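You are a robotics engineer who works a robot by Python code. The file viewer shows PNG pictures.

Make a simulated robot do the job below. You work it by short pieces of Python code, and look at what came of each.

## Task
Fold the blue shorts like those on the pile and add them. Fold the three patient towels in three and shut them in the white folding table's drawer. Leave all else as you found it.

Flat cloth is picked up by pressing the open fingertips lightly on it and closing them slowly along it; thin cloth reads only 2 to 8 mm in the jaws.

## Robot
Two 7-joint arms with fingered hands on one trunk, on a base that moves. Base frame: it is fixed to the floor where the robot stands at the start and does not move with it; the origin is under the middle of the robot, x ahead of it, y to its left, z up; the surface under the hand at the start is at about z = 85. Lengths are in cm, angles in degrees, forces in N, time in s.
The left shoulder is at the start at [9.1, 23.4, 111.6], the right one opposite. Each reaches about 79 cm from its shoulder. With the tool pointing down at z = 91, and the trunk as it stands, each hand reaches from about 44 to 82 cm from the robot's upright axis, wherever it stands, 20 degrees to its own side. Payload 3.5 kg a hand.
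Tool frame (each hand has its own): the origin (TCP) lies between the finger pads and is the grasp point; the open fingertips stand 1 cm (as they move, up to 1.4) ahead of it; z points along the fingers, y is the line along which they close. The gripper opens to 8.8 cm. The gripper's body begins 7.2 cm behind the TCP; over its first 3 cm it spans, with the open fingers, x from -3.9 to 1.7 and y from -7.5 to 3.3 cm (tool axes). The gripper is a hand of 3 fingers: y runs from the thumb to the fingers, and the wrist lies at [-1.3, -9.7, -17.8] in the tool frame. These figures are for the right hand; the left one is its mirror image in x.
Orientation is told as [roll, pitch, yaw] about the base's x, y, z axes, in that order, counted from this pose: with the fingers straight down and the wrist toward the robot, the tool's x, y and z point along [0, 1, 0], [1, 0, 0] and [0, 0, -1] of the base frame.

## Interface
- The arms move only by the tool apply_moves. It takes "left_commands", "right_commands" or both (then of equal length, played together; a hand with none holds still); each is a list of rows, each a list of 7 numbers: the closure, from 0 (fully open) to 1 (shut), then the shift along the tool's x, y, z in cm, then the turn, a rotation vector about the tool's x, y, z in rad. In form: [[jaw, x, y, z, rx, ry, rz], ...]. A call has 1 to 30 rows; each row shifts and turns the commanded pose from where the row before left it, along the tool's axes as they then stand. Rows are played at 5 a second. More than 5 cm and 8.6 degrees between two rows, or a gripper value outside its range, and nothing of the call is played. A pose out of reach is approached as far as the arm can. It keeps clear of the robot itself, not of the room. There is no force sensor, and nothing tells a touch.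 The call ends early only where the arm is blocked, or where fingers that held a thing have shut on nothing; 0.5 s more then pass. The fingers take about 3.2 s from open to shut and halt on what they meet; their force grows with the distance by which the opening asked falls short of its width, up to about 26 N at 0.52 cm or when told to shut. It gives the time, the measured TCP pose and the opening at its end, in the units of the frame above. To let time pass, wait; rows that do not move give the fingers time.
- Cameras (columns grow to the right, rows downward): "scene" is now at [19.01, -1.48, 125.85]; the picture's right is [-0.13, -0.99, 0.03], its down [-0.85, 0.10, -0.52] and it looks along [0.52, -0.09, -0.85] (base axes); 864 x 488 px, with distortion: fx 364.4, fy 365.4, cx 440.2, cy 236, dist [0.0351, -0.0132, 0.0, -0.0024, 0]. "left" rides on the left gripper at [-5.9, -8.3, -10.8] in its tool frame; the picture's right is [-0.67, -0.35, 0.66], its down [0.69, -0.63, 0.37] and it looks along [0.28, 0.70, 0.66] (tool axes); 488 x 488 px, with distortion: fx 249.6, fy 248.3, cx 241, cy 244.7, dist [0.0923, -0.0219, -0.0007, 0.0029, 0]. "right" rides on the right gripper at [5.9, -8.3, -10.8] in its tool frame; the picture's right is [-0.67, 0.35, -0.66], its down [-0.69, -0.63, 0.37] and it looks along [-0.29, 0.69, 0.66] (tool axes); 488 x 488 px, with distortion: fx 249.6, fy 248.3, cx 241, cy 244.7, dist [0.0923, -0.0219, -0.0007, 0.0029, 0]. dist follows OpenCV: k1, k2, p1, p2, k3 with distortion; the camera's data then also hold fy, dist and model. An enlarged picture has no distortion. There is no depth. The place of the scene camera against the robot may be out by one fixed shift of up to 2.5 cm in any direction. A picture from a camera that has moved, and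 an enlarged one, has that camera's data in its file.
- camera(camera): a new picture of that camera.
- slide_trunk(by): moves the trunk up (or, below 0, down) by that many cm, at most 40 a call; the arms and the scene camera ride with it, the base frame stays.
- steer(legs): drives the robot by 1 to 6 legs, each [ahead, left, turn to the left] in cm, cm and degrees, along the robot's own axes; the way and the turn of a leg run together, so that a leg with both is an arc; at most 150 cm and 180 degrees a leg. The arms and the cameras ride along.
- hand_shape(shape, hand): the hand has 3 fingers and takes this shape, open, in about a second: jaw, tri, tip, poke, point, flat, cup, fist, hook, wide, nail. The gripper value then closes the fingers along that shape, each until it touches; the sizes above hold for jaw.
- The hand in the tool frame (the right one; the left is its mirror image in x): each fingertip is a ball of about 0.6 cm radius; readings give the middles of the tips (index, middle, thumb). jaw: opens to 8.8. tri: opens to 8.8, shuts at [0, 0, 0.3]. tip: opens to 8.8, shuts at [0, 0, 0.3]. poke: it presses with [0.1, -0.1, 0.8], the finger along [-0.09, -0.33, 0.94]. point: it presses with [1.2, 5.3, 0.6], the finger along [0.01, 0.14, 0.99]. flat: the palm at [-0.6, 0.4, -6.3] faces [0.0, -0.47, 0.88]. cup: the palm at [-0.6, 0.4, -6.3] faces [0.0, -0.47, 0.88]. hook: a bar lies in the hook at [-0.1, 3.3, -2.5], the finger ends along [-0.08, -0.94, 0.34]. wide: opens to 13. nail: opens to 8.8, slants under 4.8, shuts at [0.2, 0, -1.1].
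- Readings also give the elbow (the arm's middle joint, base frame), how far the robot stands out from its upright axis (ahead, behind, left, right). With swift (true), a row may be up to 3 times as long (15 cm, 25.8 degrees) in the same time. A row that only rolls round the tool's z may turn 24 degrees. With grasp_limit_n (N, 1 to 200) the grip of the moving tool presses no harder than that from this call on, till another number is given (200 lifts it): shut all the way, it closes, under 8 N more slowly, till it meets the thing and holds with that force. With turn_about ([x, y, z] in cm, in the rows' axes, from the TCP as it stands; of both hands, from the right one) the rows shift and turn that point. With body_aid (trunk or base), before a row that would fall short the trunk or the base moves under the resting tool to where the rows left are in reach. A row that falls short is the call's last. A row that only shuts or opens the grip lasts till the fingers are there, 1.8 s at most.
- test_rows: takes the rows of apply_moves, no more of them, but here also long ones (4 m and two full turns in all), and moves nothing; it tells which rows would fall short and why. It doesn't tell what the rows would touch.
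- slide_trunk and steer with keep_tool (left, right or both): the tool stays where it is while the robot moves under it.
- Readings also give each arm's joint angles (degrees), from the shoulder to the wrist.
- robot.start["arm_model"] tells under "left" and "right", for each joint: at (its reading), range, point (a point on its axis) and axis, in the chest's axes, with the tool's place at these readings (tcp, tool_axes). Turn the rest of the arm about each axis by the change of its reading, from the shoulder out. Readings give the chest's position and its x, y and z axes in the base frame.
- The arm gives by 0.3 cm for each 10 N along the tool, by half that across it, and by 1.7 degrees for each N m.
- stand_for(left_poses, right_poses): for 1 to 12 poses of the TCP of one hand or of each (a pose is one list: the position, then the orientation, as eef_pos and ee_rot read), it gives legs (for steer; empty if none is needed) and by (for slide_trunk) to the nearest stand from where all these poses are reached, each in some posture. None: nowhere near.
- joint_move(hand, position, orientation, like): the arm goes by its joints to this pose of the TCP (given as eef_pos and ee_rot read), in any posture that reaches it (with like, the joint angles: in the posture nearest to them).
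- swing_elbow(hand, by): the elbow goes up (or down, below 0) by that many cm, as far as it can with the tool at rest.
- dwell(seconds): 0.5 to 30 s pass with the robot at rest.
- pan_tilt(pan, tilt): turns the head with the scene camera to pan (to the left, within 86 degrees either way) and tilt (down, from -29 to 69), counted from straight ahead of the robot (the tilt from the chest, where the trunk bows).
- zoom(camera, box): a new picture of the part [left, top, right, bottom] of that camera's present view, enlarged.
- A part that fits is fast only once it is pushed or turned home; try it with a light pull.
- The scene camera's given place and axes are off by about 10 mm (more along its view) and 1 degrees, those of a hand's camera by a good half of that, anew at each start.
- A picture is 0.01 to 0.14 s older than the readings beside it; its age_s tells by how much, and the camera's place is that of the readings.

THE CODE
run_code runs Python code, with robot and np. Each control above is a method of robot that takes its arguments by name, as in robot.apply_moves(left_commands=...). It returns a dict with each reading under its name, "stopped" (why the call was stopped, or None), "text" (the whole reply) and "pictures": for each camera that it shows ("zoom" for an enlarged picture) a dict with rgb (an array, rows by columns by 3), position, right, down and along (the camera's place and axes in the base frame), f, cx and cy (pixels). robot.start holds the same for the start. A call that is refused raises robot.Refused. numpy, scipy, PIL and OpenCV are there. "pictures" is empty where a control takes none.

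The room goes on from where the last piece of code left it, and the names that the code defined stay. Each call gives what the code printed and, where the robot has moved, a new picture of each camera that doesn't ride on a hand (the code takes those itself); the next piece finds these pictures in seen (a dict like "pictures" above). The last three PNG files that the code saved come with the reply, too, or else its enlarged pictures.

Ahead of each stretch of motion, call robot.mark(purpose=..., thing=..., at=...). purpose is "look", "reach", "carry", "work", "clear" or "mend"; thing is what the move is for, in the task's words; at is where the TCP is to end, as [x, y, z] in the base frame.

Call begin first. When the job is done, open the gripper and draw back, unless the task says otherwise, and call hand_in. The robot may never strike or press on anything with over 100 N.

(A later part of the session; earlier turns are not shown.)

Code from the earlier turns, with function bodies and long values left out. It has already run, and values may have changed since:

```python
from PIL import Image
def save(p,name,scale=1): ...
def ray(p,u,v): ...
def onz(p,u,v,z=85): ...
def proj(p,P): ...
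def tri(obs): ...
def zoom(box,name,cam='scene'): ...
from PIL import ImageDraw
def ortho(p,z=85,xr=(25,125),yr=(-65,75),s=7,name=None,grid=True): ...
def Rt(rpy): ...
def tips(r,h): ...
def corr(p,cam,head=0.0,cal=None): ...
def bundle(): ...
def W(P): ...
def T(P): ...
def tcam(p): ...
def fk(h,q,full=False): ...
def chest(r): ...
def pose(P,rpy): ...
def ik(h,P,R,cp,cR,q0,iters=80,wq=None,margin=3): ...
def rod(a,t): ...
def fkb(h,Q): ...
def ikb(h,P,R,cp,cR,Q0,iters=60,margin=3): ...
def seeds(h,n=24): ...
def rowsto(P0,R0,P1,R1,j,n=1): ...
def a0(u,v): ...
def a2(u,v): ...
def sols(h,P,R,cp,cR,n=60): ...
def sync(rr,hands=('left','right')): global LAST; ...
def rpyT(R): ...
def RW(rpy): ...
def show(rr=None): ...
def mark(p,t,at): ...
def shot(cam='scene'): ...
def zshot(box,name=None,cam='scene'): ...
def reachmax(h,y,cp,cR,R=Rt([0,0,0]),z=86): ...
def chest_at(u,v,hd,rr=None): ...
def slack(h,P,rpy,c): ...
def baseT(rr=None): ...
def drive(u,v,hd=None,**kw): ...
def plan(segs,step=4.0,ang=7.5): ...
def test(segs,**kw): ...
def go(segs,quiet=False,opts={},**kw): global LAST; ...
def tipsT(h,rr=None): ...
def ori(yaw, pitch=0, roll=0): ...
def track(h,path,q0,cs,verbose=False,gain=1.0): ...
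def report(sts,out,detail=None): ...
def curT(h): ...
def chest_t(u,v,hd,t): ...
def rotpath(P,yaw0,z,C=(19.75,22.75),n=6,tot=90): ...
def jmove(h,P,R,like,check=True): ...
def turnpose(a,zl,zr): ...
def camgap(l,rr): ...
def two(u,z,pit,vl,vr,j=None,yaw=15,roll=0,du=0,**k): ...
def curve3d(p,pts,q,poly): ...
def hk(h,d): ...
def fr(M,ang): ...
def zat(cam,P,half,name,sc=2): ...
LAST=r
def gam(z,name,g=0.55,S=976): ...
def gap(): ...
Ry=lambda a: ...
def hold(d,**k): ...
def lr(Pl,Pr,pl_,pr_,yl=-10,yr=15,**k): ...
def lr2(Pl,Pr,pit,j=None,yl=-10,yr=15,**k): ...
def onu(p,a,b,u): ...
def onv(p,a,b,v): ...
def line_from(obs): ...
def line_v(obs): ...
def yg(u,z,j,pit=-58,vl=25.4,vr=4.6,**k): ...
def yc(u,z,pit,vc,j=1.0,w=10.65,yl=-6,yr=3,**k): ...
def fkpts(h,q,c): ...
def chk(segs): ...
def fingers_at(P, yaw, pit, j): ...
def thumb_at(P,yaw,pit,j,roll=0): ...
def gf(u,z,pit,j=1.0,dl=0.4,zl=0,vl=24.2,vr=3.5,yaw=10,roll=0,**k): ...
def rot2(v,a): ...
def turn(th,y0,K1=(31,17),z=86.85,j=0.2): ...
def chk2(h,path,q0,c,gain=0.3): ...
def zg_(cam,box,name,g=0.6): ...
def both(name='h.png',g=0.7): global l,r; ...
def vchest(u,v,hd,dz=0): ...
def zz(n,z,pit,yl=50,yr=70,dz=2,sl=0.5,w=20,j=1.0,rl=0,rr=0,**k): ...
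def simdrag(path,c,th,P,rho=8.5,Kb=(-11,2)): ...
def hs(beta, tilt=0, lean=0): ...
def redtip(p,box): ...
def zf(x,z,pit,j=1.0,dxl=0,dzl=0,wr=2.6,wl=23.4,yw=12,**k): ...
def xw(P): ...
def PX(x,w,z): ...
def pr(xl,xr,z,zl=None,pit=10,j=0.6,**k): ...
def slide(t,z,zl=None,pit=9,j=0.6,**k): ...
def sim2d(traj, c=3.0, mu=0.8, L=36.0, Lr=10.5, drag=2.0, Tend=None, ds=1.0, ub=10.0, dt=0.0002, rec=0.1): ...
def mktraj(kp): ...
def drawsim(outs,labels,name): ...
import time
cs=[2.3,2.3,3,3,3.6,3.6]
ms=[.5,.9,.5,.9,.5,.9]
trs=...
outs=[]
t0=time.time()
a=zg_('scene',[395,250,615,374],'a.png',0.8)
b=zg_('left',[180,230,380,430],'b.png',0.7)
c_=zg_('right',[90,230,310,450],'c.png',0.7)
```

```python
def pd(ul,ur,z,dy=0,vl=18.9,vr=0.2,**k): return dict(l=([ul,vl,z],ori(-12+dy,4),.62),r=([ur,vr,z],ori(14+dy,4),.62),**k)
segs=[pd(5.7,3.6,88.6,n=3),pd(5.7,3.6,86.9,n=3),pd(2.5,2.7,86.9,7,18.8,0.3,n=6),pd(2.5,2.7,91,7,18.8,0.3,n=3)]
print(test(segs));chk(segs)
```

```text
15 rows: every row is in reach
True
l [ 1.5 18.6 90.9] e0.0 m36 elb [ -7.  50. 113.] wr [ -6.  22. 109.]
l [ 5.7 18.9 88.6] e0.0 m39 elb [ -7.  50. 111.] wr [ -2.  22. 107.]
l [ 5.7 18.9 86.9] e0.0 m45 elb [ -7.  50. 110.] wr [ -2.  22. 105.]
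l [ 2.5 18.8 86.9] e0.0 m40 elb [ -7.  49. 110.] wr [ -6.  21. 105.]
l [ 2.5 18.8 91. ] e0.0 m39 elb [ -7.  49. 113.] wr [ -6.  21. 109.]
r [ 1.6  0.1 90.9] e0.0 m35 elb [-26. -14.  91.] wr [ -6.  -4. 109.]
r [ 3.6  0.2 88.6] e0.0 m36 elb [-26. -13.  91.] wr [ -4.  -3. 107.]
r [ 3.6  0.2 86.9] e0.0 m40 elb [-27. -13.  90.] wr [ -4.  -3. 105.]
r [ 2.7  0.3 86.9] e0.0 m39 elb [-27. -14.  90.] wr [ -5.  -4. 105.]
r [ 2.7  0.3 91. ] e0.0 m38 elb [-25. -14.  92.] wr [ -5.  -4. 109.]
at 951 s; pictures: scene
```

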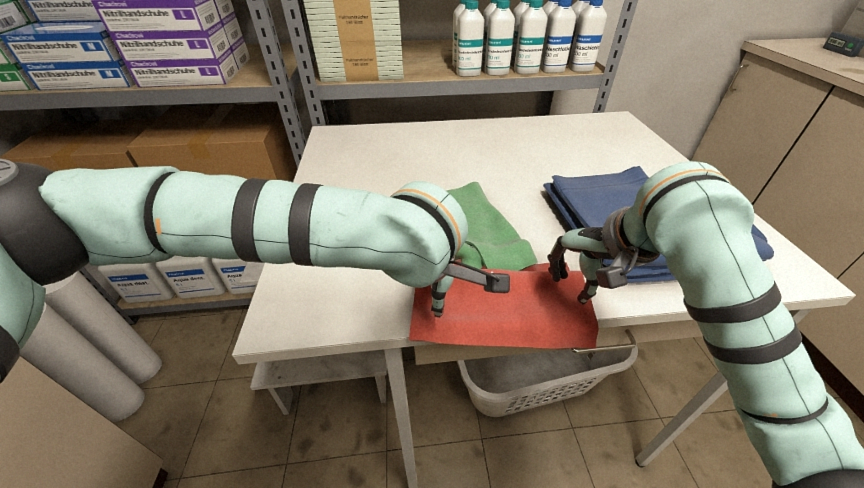

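```python
mark('reach','red patient towel',[5.7,18.9,86.9])
go(segs[:2],quiet=True)
mark('work','red patient towel',[2.5,18.8,86.9])
go(segs[2:3])
p=shot('scene');ortho(p,86,(-12,45),(-25,40),14,'o.png')
both()
```

```text
t 954.7 stopped None
left T [ 2.59 18.64 87.05] [-0.1   3.7  -5.09] open 3.38 q [ 94  38 -82 104  83 -98 125] err [ 0.09 -0.16  0.15] elb [ -6.75  49.09 110.6 ]
right T [ 2.68  0.22 87.  ] [ 0.    3.5  20.81] open 3.41 q [  45   26  -10  105   77 -118   44] err [-0.02 -0.08  0.1 ] elb [-27.21 -12.53  89.2 ]
base T [-49.37  25.13] -8.8 chest [4.76, 39.57, 110.55] 11.2 trunk [-18.5, 26.9] out [61.0, 26.0, 36.0, 40.0] head [2.1, 30.0]
at 955 s; pictures: scene, o.png, h.png
```

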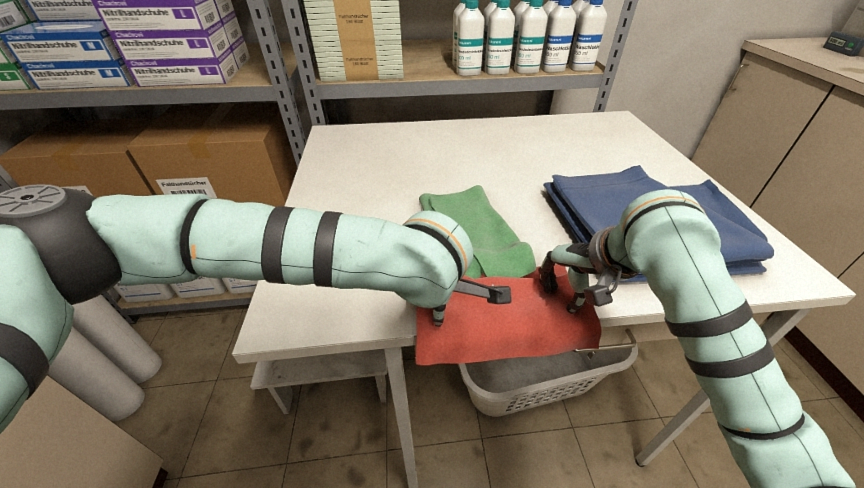

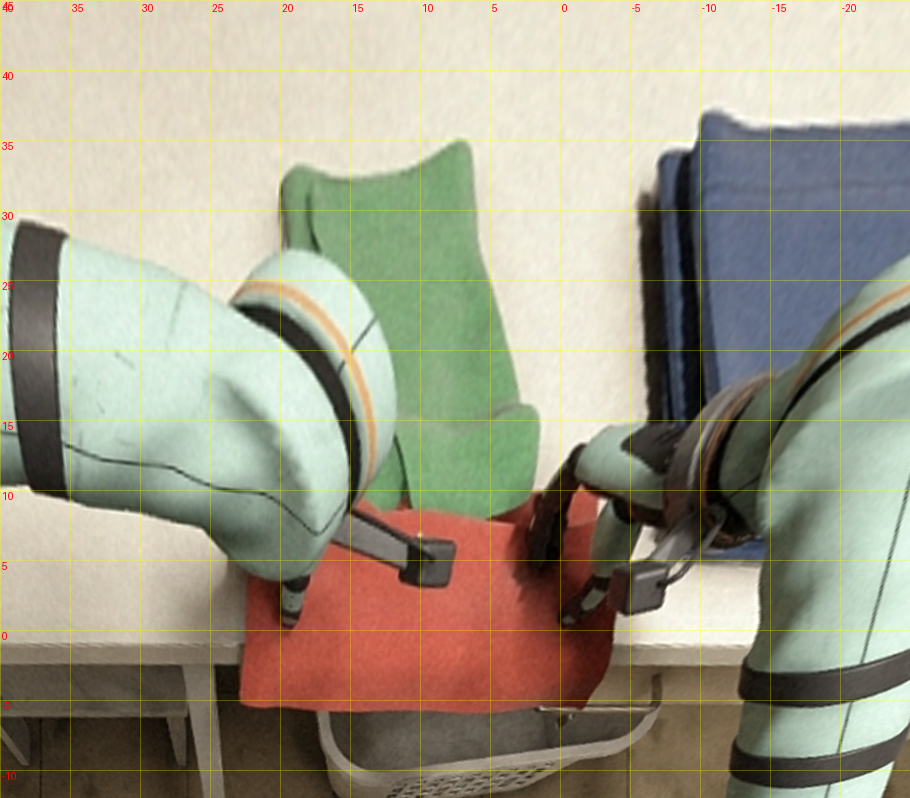

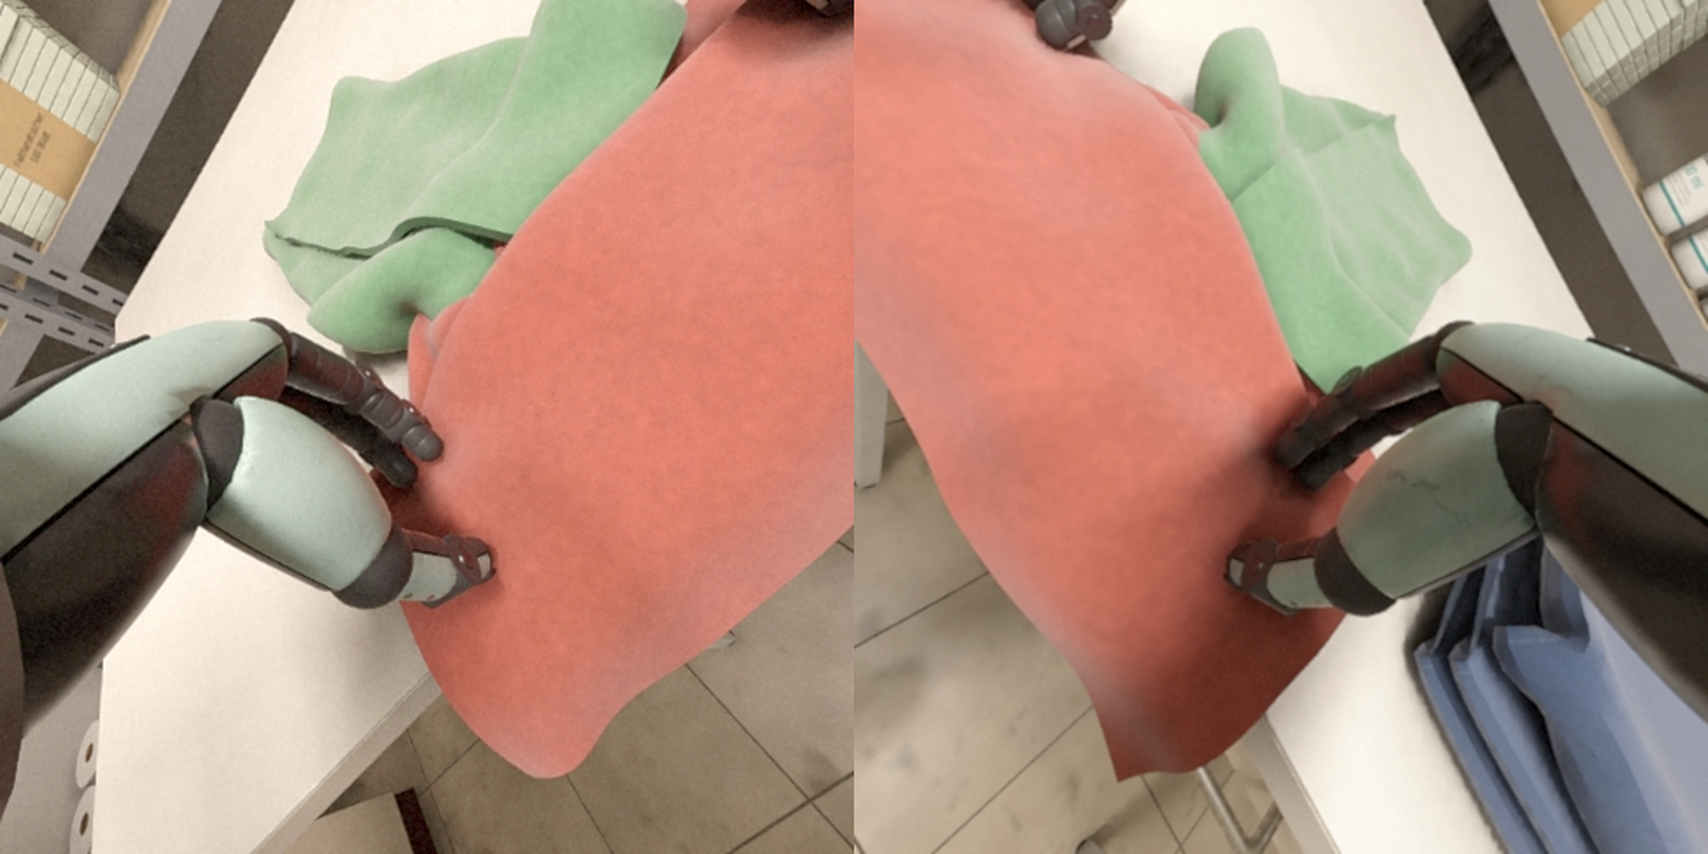

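```python
def wf(u,z,pit,vc,w=9.6,yl=-10,yr=10): return ([u,vc+w,z],ori(yl,pit)),([u,vc-w,z],ori(yr,pit))
way=[(-7,84.4,-58,9.6),(0.2,84.4,-58,9.6),(-1.7,86.8,-58,9.6),(-8,86,-55,8.5),(-12,82.5,-42,5.5),(-16,78.5,-28,3.5),(-21,75.7,-12,3),(-27,75,10,3)]
for bu,bv,dz in [(-73.8,7.3,0),(-71,7.3,0),(-73.8,7.3,-6)]:
    print('base',bu,bv,dz)
    c=vchest(bu,bv,0,dz)
    for i,h in enumerate(('left','right')):
        path=[([bu+50,bv+(12 if i==0 else -14),95+dz],ori(-10 if i==0 else 10,-20))]+[wf(*w)[i] for w in way]
        chk2(h,path,LAST[h+'_joint angles'],c)
```

```text
base -73.8 7.3 0
l [-23.8  19.3  95. ] e0.0 m8 [ 89  68 -79 136  54 -89 118] elb [-42.  51. 114.] wr [-39.  23. 108.]
l [-7.  19.2 84.4] e0.0 m11 [ 66  45 -83  88 -26 -69 143] elb [-41.  45.  99.] wr [-27.  24.  86.]
l [ 0.2 19.2 84.4] e0.0 m23 [ 72  36 -84  66 -33 -56 149] elb [-39.  40.  99.] wr [-19.  24.  86.]
l [-1.7 19.2 86.8] e0.0 m25 [ 71  41 -81  77 -28 -59 142] elb [-39.  43. 100.] wr [-21.  24.  88.]
l [-8.  18.1 86. ] e0.0 m32 [ 66  46 -79  94 -20 -69 134] elb [-41.  46.  99.] wr [-28.  23.  88.]
l [-12.   15.1  82.5] e0.0 m41 [ 66  44 -79 100  -2 -72 123] elb [-41.  45.  99.] wr [-31.  20.  89.]
l [-16.   13.1  78.5] e0.0 m41 [ 66  41 -80 103  15 -76 116] elb [-40.  44.  98.] wr [-32.  17.  90.]
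l [-21.   12.6  75.7] e0.0 m37 [ 67  41 -80 106  35 -81 111] elb [-40.  43.  98.] wr [-34.  16.  91.]
l [-27.   12.6  75. ] e0.0 m35 [ 71  41 -79 108  65 -88 105] elb [-39.  42. 100.] wr [-33.  15.  94.]
r [-23.8  -6.7  95. ] e0.0 m9 [  38   23  -13  135   53 -120   68] elb [-50. -25.  86.] wr [-39. -11. 108.]
r [-7.   0.  84.4] e0.0 m12 [ 35  10 -22  83 -54 -25  82] elb [-52. -19.  83.] wr [-27.  -5.  86.]
r [ 0.2  0.  84.4] e0.0 m29 [ 48   7 -17  61 -80 -17 105] elb [-46. -16.  87.] wr [-19.  -5.  86.]
r [-1.7  0.  86.8] e0.0 m29 [ 44   9 -19  72 -54 -21  83] elb [-47. -17.  86.] wr [-21.  -5.  88.]
r [-8.  -1.1 86. ] e0.0 m34 [ 35  16 -26  91 -35 -33  73] elb [-51. -22.  84.] wr [-28.  -6.  88.]
r [-12.   -4.1  82.5] e0.0 m42 [ 32  25 -30 101  -9 -47  65] elb [-53. -26.  85.] wr [-31.  -9.  89.]
r [-16.   -6.1  78.5] e0.0 m37 [ 30  30 -31 106  11 -60  62] elb [-54. -29.  85.] wr [-32. -10.  90.]
r [-21.   -6.6  75.7] e0.0 m33 [ 29  31 -31 111  30 -79  62] elb [-54. -30.  85.] wr [-34. -10.  91.]
r [-27.   -6.6  75. ] e0.0 m31 [  32   28  -29  113   57 -110   70] elb [-53. -28.  85.] wr [-33.  -9.  94.]
base -71 7.3 0
l [-21.   19.3  95. ] e0.0 m8 [ 89  68 -79 136  54 -89 118] elb [-40.  51. 114.] wr [-36.  23. 108.]
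l [-7.  19.2 84.4] e0.0 m10 [ 65  47 -85  95 -24 -75 143] elb [-39.  46.  99.] wr [-27.  24.  86.]
l [ 0.2 19.2 84.4] e0.0 m25 [ 70  40 -85  75 -29 -62 147] elb [-37.  42.  99.] wr [-19.  24.  86.]
l [-1.7 19.2 86.8] e0.0 m27 [ 70  45 -83  85 -25 -65 141] elb [-37.  45. 100.] wr [-21.  24.  88.]
l [-8.  18.1 86. ] e0.0 m33 [ 65  48 -81 100 -18 -74 135] elb [-39.  47.  99.] wr [-28.  23.  88.]
l [-12.   15.1  82.5] e0.0 m37 [ 64  45 -80 106  -2 -78 125] elb [-39.  46.  98.] wr [-31.  20.  89.]
l [-16.   13.1  78.5] e0.0 m35 [ 64  42 -80 109  15 -82 118] elb [-38.  44.  97.] wr [-32.  17.  90.]
l [-21.   12.6  75.7] e0.0 m32 [ 64  41 -79 112  34 -87 113] elb [-38.  44.  97.] wr [-34.  16.  91.]
l [-27.   12.6  75. ] e0.0 m30 [ 68  41 -77 113  64 -94 110] elb [-37.  43.  99.] wr [-33.  15.  94.]
r [-21.   -6.7  95. ] e0.0 m9 [  38   23  -13  135   53 -120   68] elb [-47. -25.  86.] wr [-36. -11. 108.]
r [-7.   0.  84.4] e0.0 m12 [ 31  12 -26  90 -51 -29  82] elb [-51. -20.  83.] wr [-27.  -5.  86.]
r [ 0.2  0.  84.4] e0.0 m32 [ 43   9 -21  71 -65 -21  94] elb [-45. -18.  86.] wr [-19.  -5.  86.]
r [-1.7  0.  86.8] e0.0 m33 [ 41  13 -24  80 -47 -27  82] elb [-46. -19.  85.] wr [-21.  -5.  88.]
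r [-8.  -1.1 86. ] e0.0 m37 [ 31  18 -29  97 -34 -37  74] elb [-50. -23.  84.] wr [-28.  -6.  88.]
r [-12.   -4.1  82.5] e0.0 m37 [ 28  27 -31 107  -9 -50  67] elb [-52. -27.  84.] wr [-31.  -9.  89.]
r [-16.   -6.1  78.5] e0.0 m31 [ 26  31 -32 112   9 -62  63] elb [-53. -30.  85.] wr [-32. -10.  90.]
r [-21.   -6.6  75.7] e0.0 m27 [ 25  32 -32 117  28 -81  63] elb [-53. -30.  85.] wr [-34. -10.  91.]
r [-27.   -6.6  75. ] e0.0 m25 [  27   28  -28  119   56 -114   72] elb [-52. -28.  84.] wr [-33.  -9.  94.]
base -73.8 7.3 -6
l [-23.8  19.3  89. ] e0.0 m8 [ 89  68 -79 136  54 -89 118] elb [-42.  51. 108.] wr [-39.  23. 102.]
l [-7.  19.2 84.4] e0.0 m11 [ 71  50 -81  97 -18 -70 136] elb [-41.  47.  96.] wr [-27.  24.  86.]
l [ 0.2 19.2 84.4] e0.0 m32 [ 76  43 -82  76 -24 -56 140] elb [-38.  43.  97.] wr [-19.  24.  86.]
l [-1.7 19.2 86.8] e0.0 m33 [ 76  47 -80  85 -19 -60 135] elb [-39.  45.  98.] wr [-21.  24.  88.]
l [-8.  18.1 86. ] e0.0 m39 [ 72  51 -78 101 -10 -70 129] elb [-40.  47.  97.] wr [-28.  23.  88.]
l [-12.   15.1  82.5] e0.0 m36 [ 72  48 -78 108   8 -76 120] elb [-40.  46.  96.] wr [-31.  20.  89.]
l [-16.   13.1  78.5] e0.0 m33 [ 73  45 -78 110  25 -81 115] elb [-39.  44.  96.] wr [-32.  17.  90.]
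l [-21.   12.6  75.7] e0.0 m30 [ 74  45 -78 113  45 -87 112] elb [-39.  44.  96.] wr [-34.  16.  91.]
l [-27.   12.6  75. ] e0.0 m29 [ 79  44 -77 113  75 -93 108] elb [-38.  43.  98.] wr [-33.  15.  94.]
r [-23.8  -6.7  89. ] e0.0 m9 [  38   23  -13  135   53 -120   68] elb [-50. -25.  80.] wr [-39. -11. 102.]
r [-7.   0.  84.4] e0.0 m12 [ 39  16 -27  92 -32 -36  73] elb [-49. -21.  79.] wr [-27.  -5.  86.]
r [ 0.2  0.  84.4] e0.0 m36 [ 50  13 -23  71 -42 -26  79] elb [-45. -19.  83.] wr [-19.  -5.  86.]
r [-1.7  0.  86.8] e0.0 m37 [ 49  17 -26  81 -30 -33  74] elb [-45. -20.  83.] wr [-21.  -5.  88.]
r [-8.  -1.1 86. ] e0.0 m41 [ 40  21 -28  98 -19 -44  69] elb [-49. -24.  80.] wr [-28.  -6.  88.]
r [-12.   -4.1  82.5] e0.0 m35 [ 36  29 -29 108   3 -58  64] elb [-50. -28.  81.] wr [-31.  -9.  89.]
r [-16.   -6.1  78.5] e0.0 m30 [ 34  32 -29 113  21 -71  62] elb [-52. -30.  81.] wr [-32. -10.  90.]
r [-21.   -6.6  75.7] e0.0 m26 [ 33  32 -27 118  40 -92  65] elb [-52. -30.  81.] wr [-34. -10.  91.]
r [-27.   -6.6  75. ] e0.0 m25 [  37   28  -25  118   70 -126   80] elb [-50. -28.  81.] wr [-33.  -9.  94.]
at 955 s; pictures: none, as the robot has not moved
```

```python
segs=[dict(l=([2.5,18.8,90.5],ori(-5,4),.62),r=([2.7,0.3,90.5],ori(21,4),.62),n=3),
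      dict(l=([5.9,28.9,96],ori(-19,-25),.3),r=([1.8,0,94],ori(-6,-25),.5),n=5)]
ok=test(segs);chk(segs)
if ok:
    mark('clear','red patient towel',[5.9,28.9,96]);go(segs,quiet=True)
    mark('reach','drawer handle',[-3,-9.9,94]);drive(-55.8,7.3,0);show()
    p=shot('scene');ortho(p,86,(-12,45),(-25,40),14,'o.png');both()
```

```text
9 rows: every row is in reach
l [ 2.5 18.8 86.9] e0.0 m40 elb [ -7.  49. 110.] wr [ -6.  21. 105.]
l [ 2.5 18.8 90.5] e0.0 m39 elb [ -7.  49. 113.] wr [ -6.  21. 109.]
l [ 5.9 28.9 96. ] e0.0 m14 elb [-12.  64. 113.] wr [ -9.  35. 108.]
r [ 2.7  0.3 86.9] e0.0 m40 elb [-27. -13.  89.] wr [ -5.  -4. 105.]
r [ 2.7  0.3 90.5] e0.0 m39 elb [-25. -14.  92.] wr [ -5.  -4. 109.]
r [ 1.8  0.  94. ] e0.0 m16 elb [-31. -12.  86.] wr [-15.   0. 106.]
t 959.4 stopped None
left T [-1.76 19.23 95.99] [  0.1  -24.9  -10.49] open 6.08 q [ 86  67 -76 130  48 -83 113] err [0. 0. 0.] elb [-24.51  51.11 112.7 ]
right T [-1.55 -9.88 94.03] [  0.1  -25.     2.71] open 4.37 q [  36   23  -12  129   38 -107   62] err [0. 0. 0.] elb [-32.47 -25.83  85.7 ]
base T [-55.51   7.14] -0.3 chest [-6.37, 24.86, 110.56] 11.2 trunk [-18.5, 27.0] out [59.0, 26.0, 51.0, 40.0] head [2.0, 30.0]
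at 959 s; pictures: scene, o.png, h.png
```

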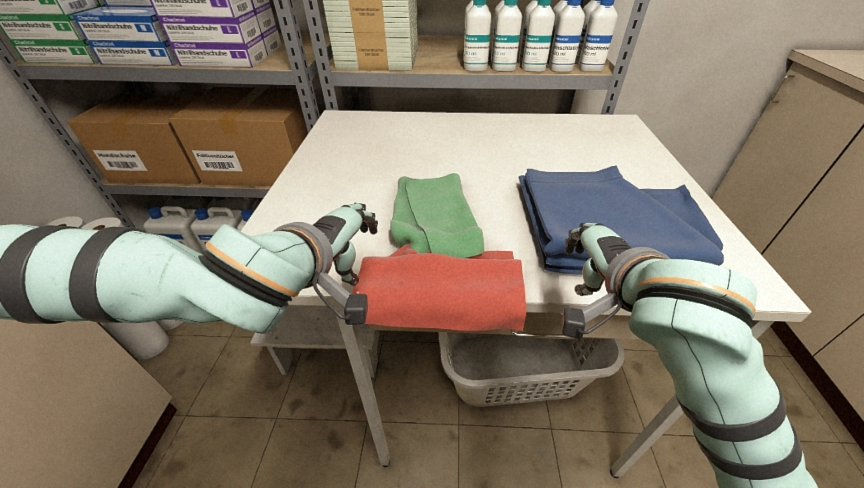

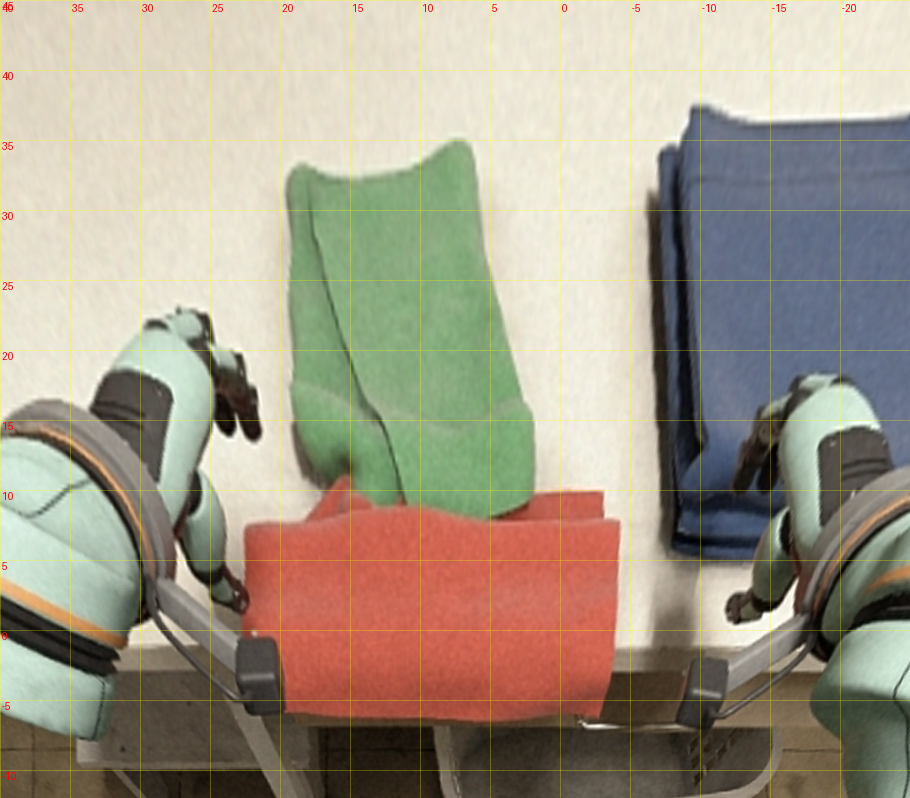

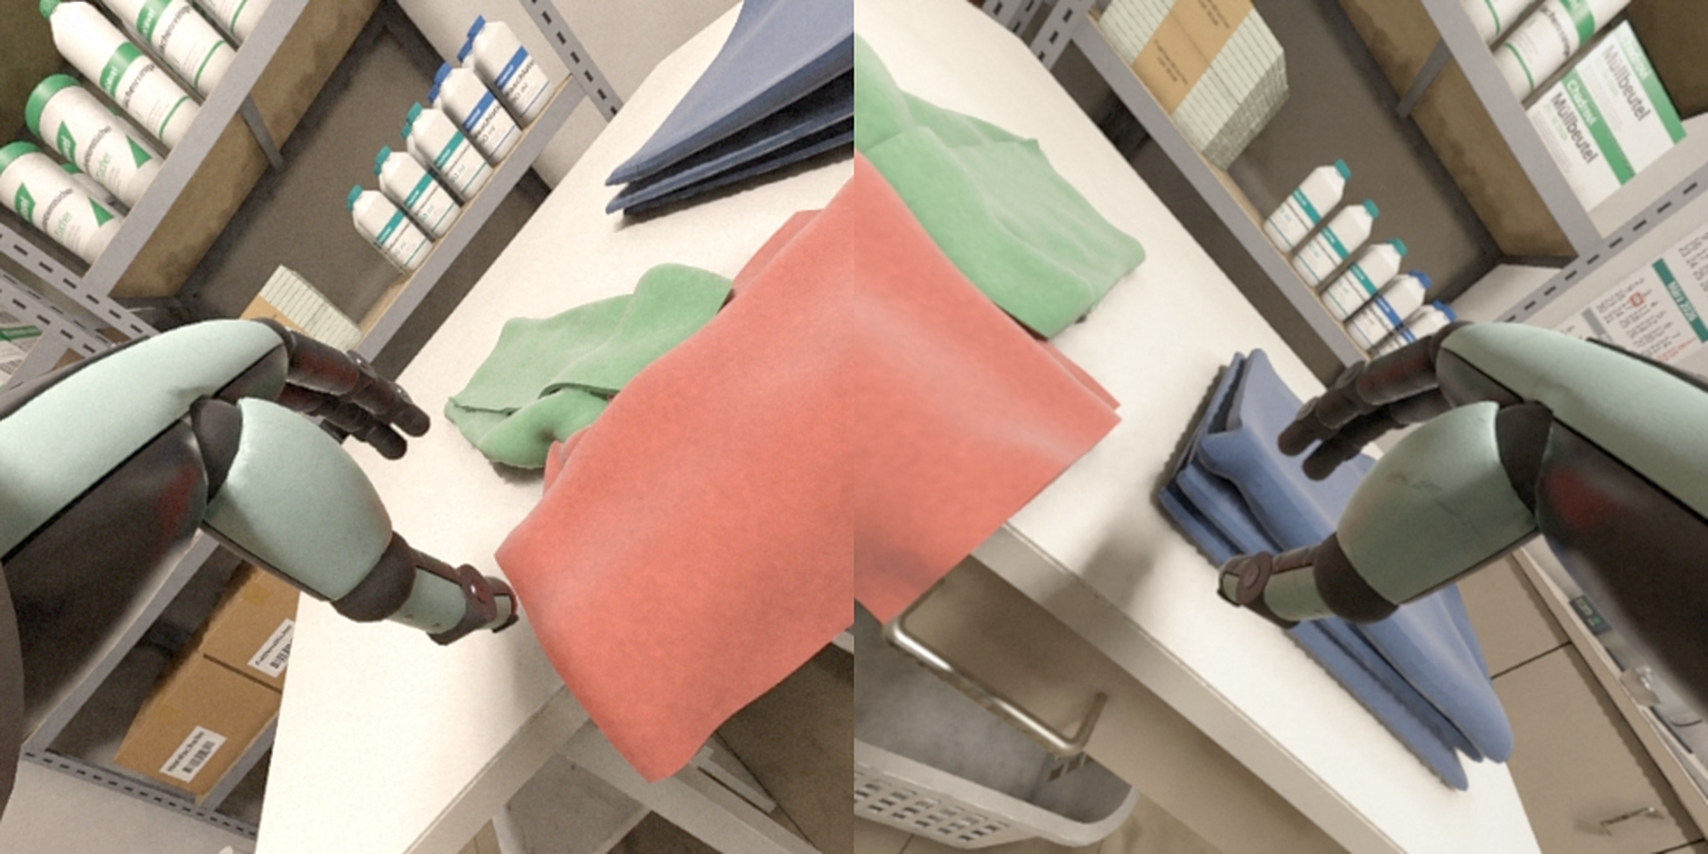

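```python
segs=[dict(r=([-5.5,-9.6,87.5],ori(0,-52),.5),n=5),dict(r=([-6.5,-9.3,77.5],ori(0,-70),.5),n=5)]
ok=test(segs);chk(segs+[dict(r=([1.2,-9.2,74.95],ori(0,-70),.62)),dict(r=([-10,-9.2,74.7],ori(0,-70),.62))])
```

```text
10 rows: every row is in reach
r [-1.6 -9.9 94. ] e0.0 m15 elb [-32. -26.  86.] wr [-18. -12. 106.]
r [-5.5 -9.6 87.5] e0.0 m11 elb [-46. -29.  82.] wr [-25. -11.  91.]
r [-6.5 -9.3 77.5] e0.0 m21 elb [-49. -27.  81.] wr [-27. -11.  74.]
r [ 1.2 -9.2 75. ] e0.0 m27 elb [-42. -25.  81.] wr [-19. -10.  72.]
r [-10.   -9.2  74.7] e0.0 m28 elb [-51. -27.  82.] wr [-30. -10.  72.]
at 959 s; pictures: scene
```

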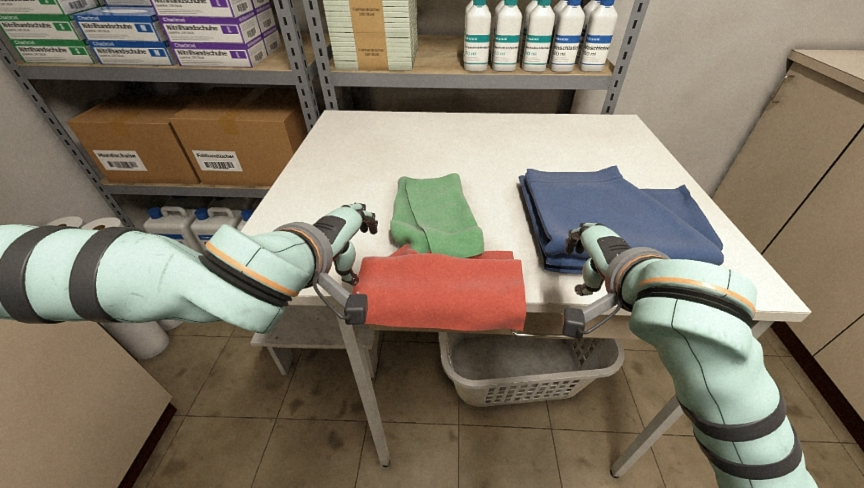

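```python
mark('reach','drawer handle',[1.2,-9.2,74.95]);go(segs)
both()
z1=zat('right',[-3,5,84],130,'a.png')
```

```text
t 961.8 stopped None
left T [-1.71 19.36 95.96] [  0.   -24.9  -10.49] open 6.08 q [ 86  67 -76 130  48 -83 113] err [ 0.04  0.13 -0.03] elb [-24.51  51.11 112.6 ]
right T [-6.46 -9.2  77.5 ] [  0.2  -69.9   -0.09] open 4.4 q [  6  24 -36 100 -94 -53 135] err [0.04 0.1  0.  ] elb [-49.08 -27.22  81.4 ]
base T [-55.5    7.16] -0.3 chest [-6.34, 24.99, 110.53] 11.2 trunk [-18.5, 27.0] out [59.0, 26.0, 51.0, 42.0] head [2.1, 30.0]
at 962 s; pictures: scene, h.png, a.png
```

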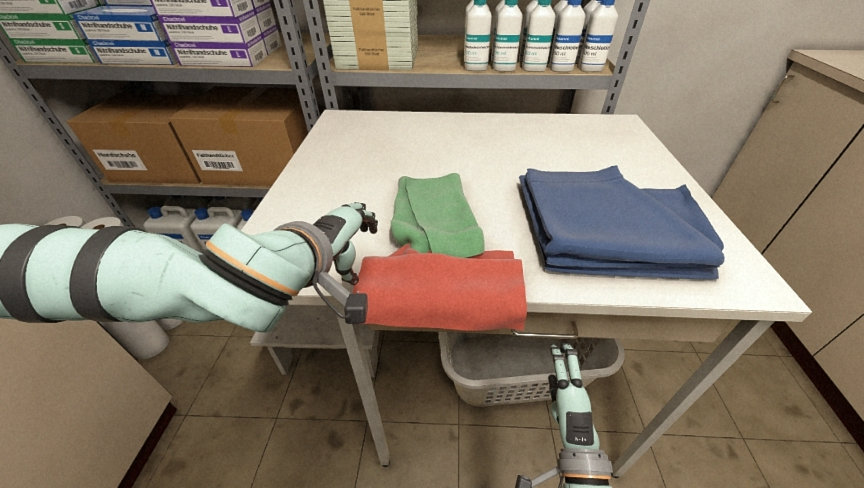

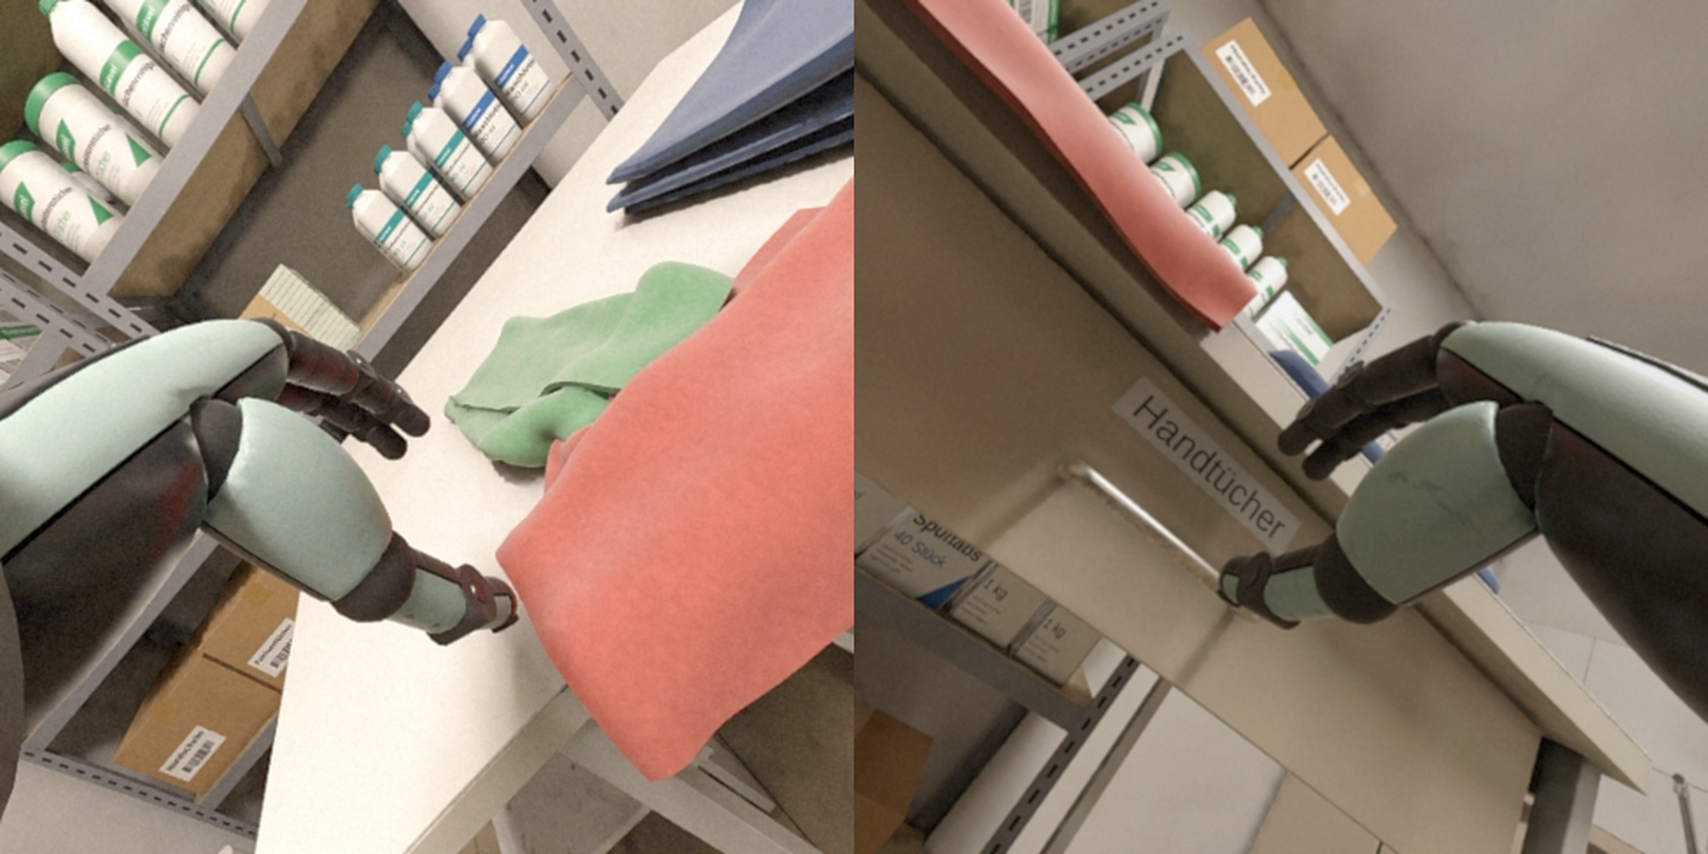

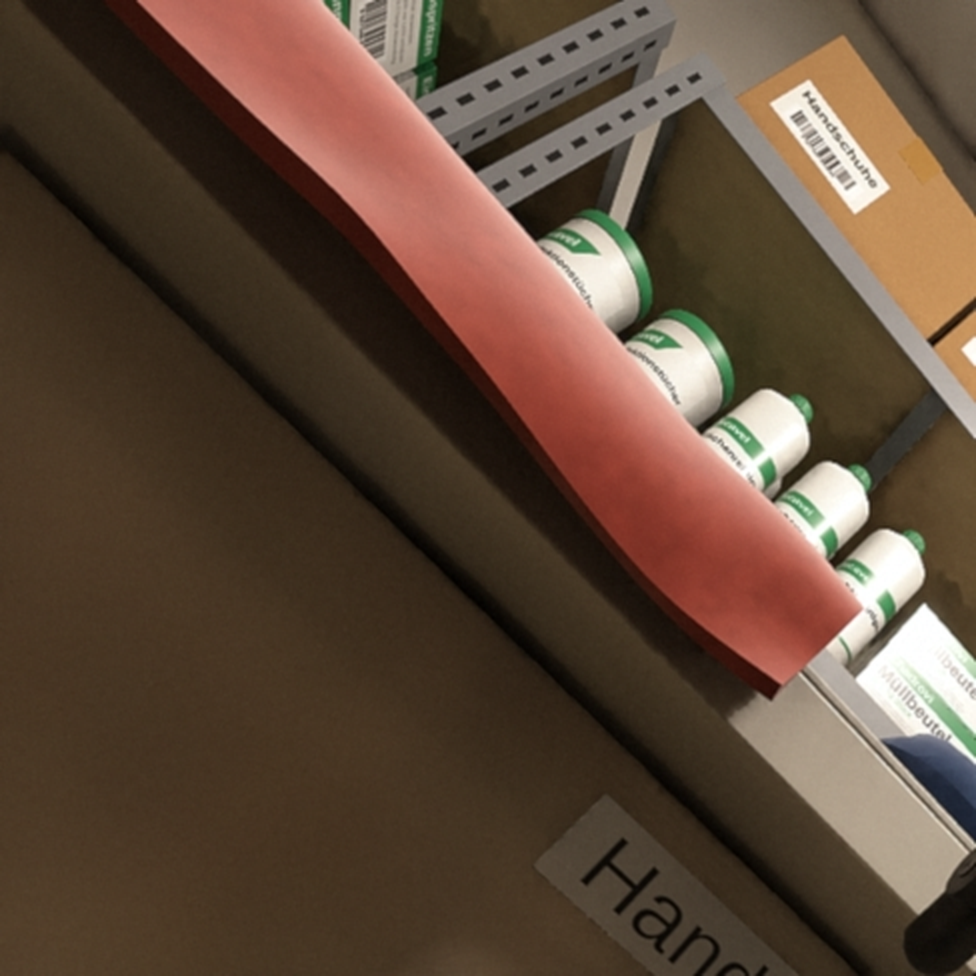

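```python
segs=[dict(r=([-2.5,-9.2,75.8],ori(0,-70),.56),n=3),dict(r=([1.2,-9.2,74.95],ori(0,-70),.62),n=4)]
go(segs,quiet=True)
go([dict(r=(None,None,1.0),n=1)],opts=dict(grasp_limit_n=26))
r=shot('right');Image.fromarray(((r['rgb']/255.)**0.5*255).astype(np.uint8)).resize((976,976),Image.LANCZOS).save('h.png')
z1=zg_('right',[0,0,240,240],'a.png',0.45)
```

```text
t 965.5 stopped None
left T [-1.59 19.36 95.87] [  0.   -24.8  -10.49] open 6.08 q [ 86  67 -76 131  48 -83 113] err [ 0.17  0.13 -0.12] elb [-24.51  51.11 112.6 ]
right T [ 1.42 -9.06 74.72] [ -0.   -69.7    0.21] open 0.19 q [ 19  20 -35  81 -96 -54 144] err [ 0.22  0.14 -0.23] elb [-41.81 -25.01  81.5 ]
base T [-55.49   7.17] -0.3 chest [-6.11, 24.92, 110.5] 11.3 trunk [-18.5, 27.0] out [59.0, 26.0, 51.0, 40.0] head [2.1, 30.0]
at 965 s; pictures: scene, h.png, a.png
```

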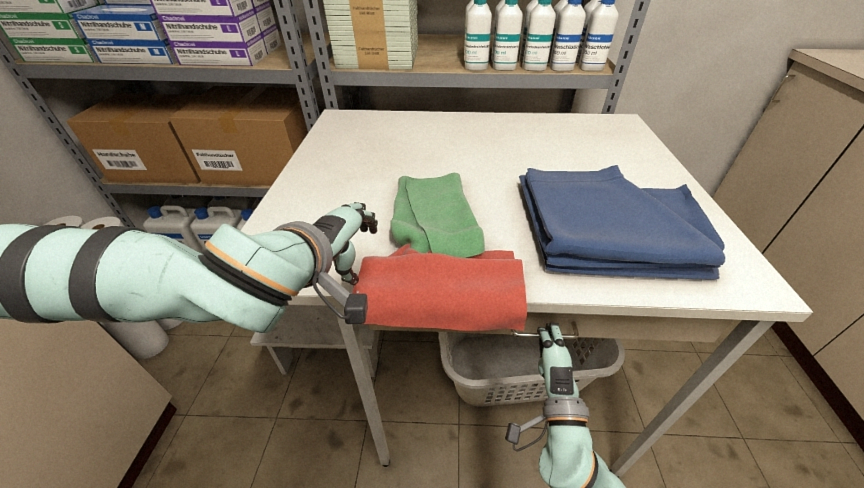

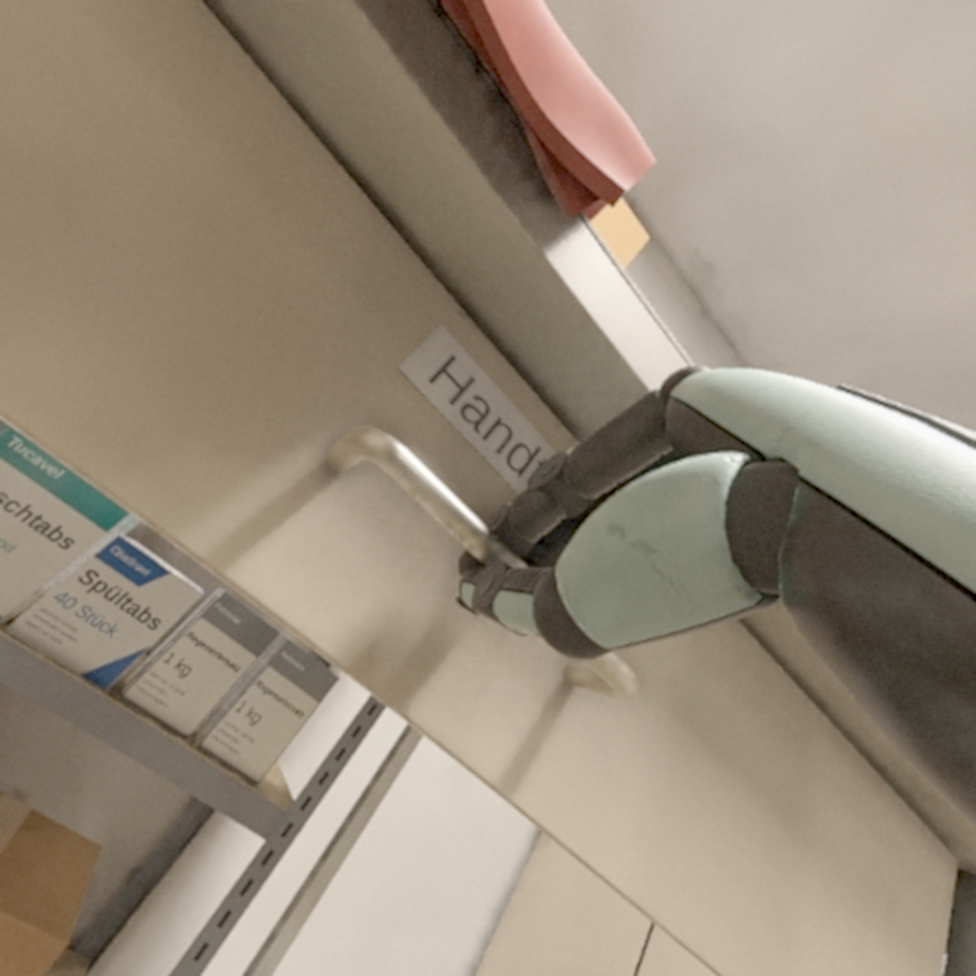

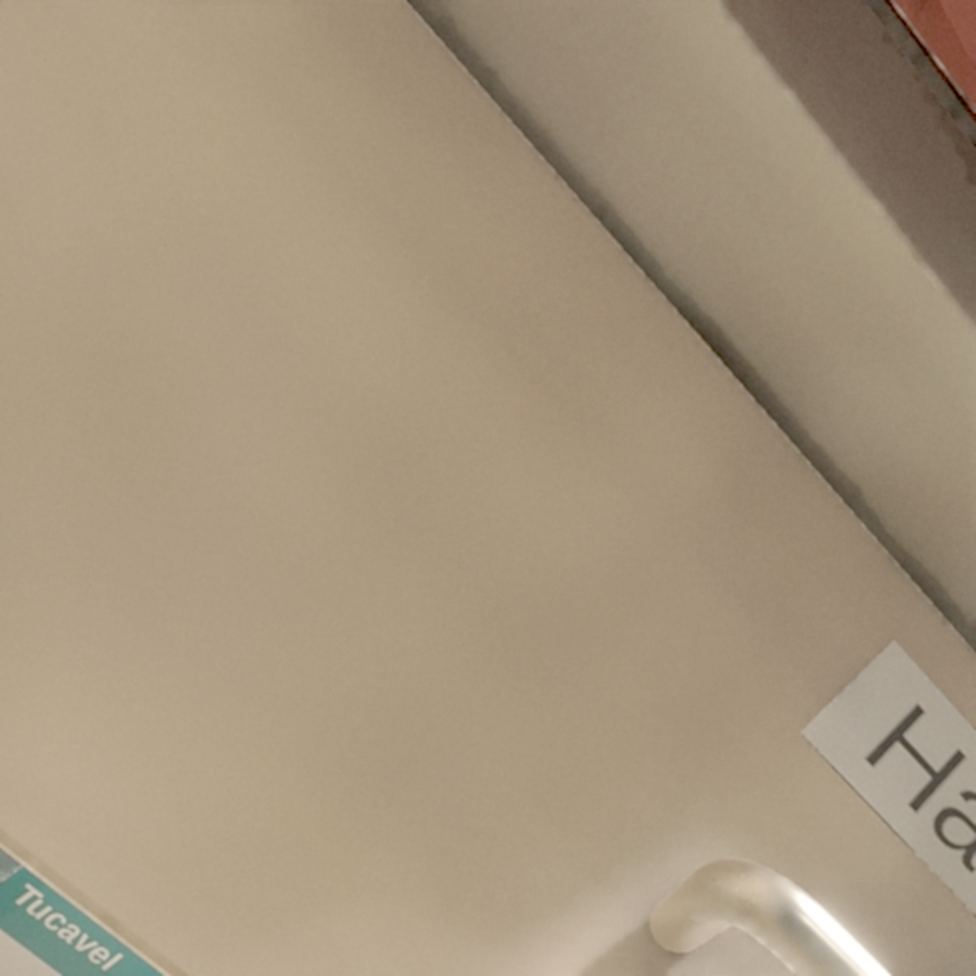

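```python
z2=zg_('right',[200,0,350,150],'a.png',0.45)
s2=zg_('scene',[340,240,540,352],'b.png',0.8)
print(tipsT('right'))
```

```text
[[ 1.49 -8.5  74.71]
 [ 1.37 -9.9  74.73]
 [ 1.38 -9.1  74.3 ]]
at 965 s; pictures: a.png, b.png
```

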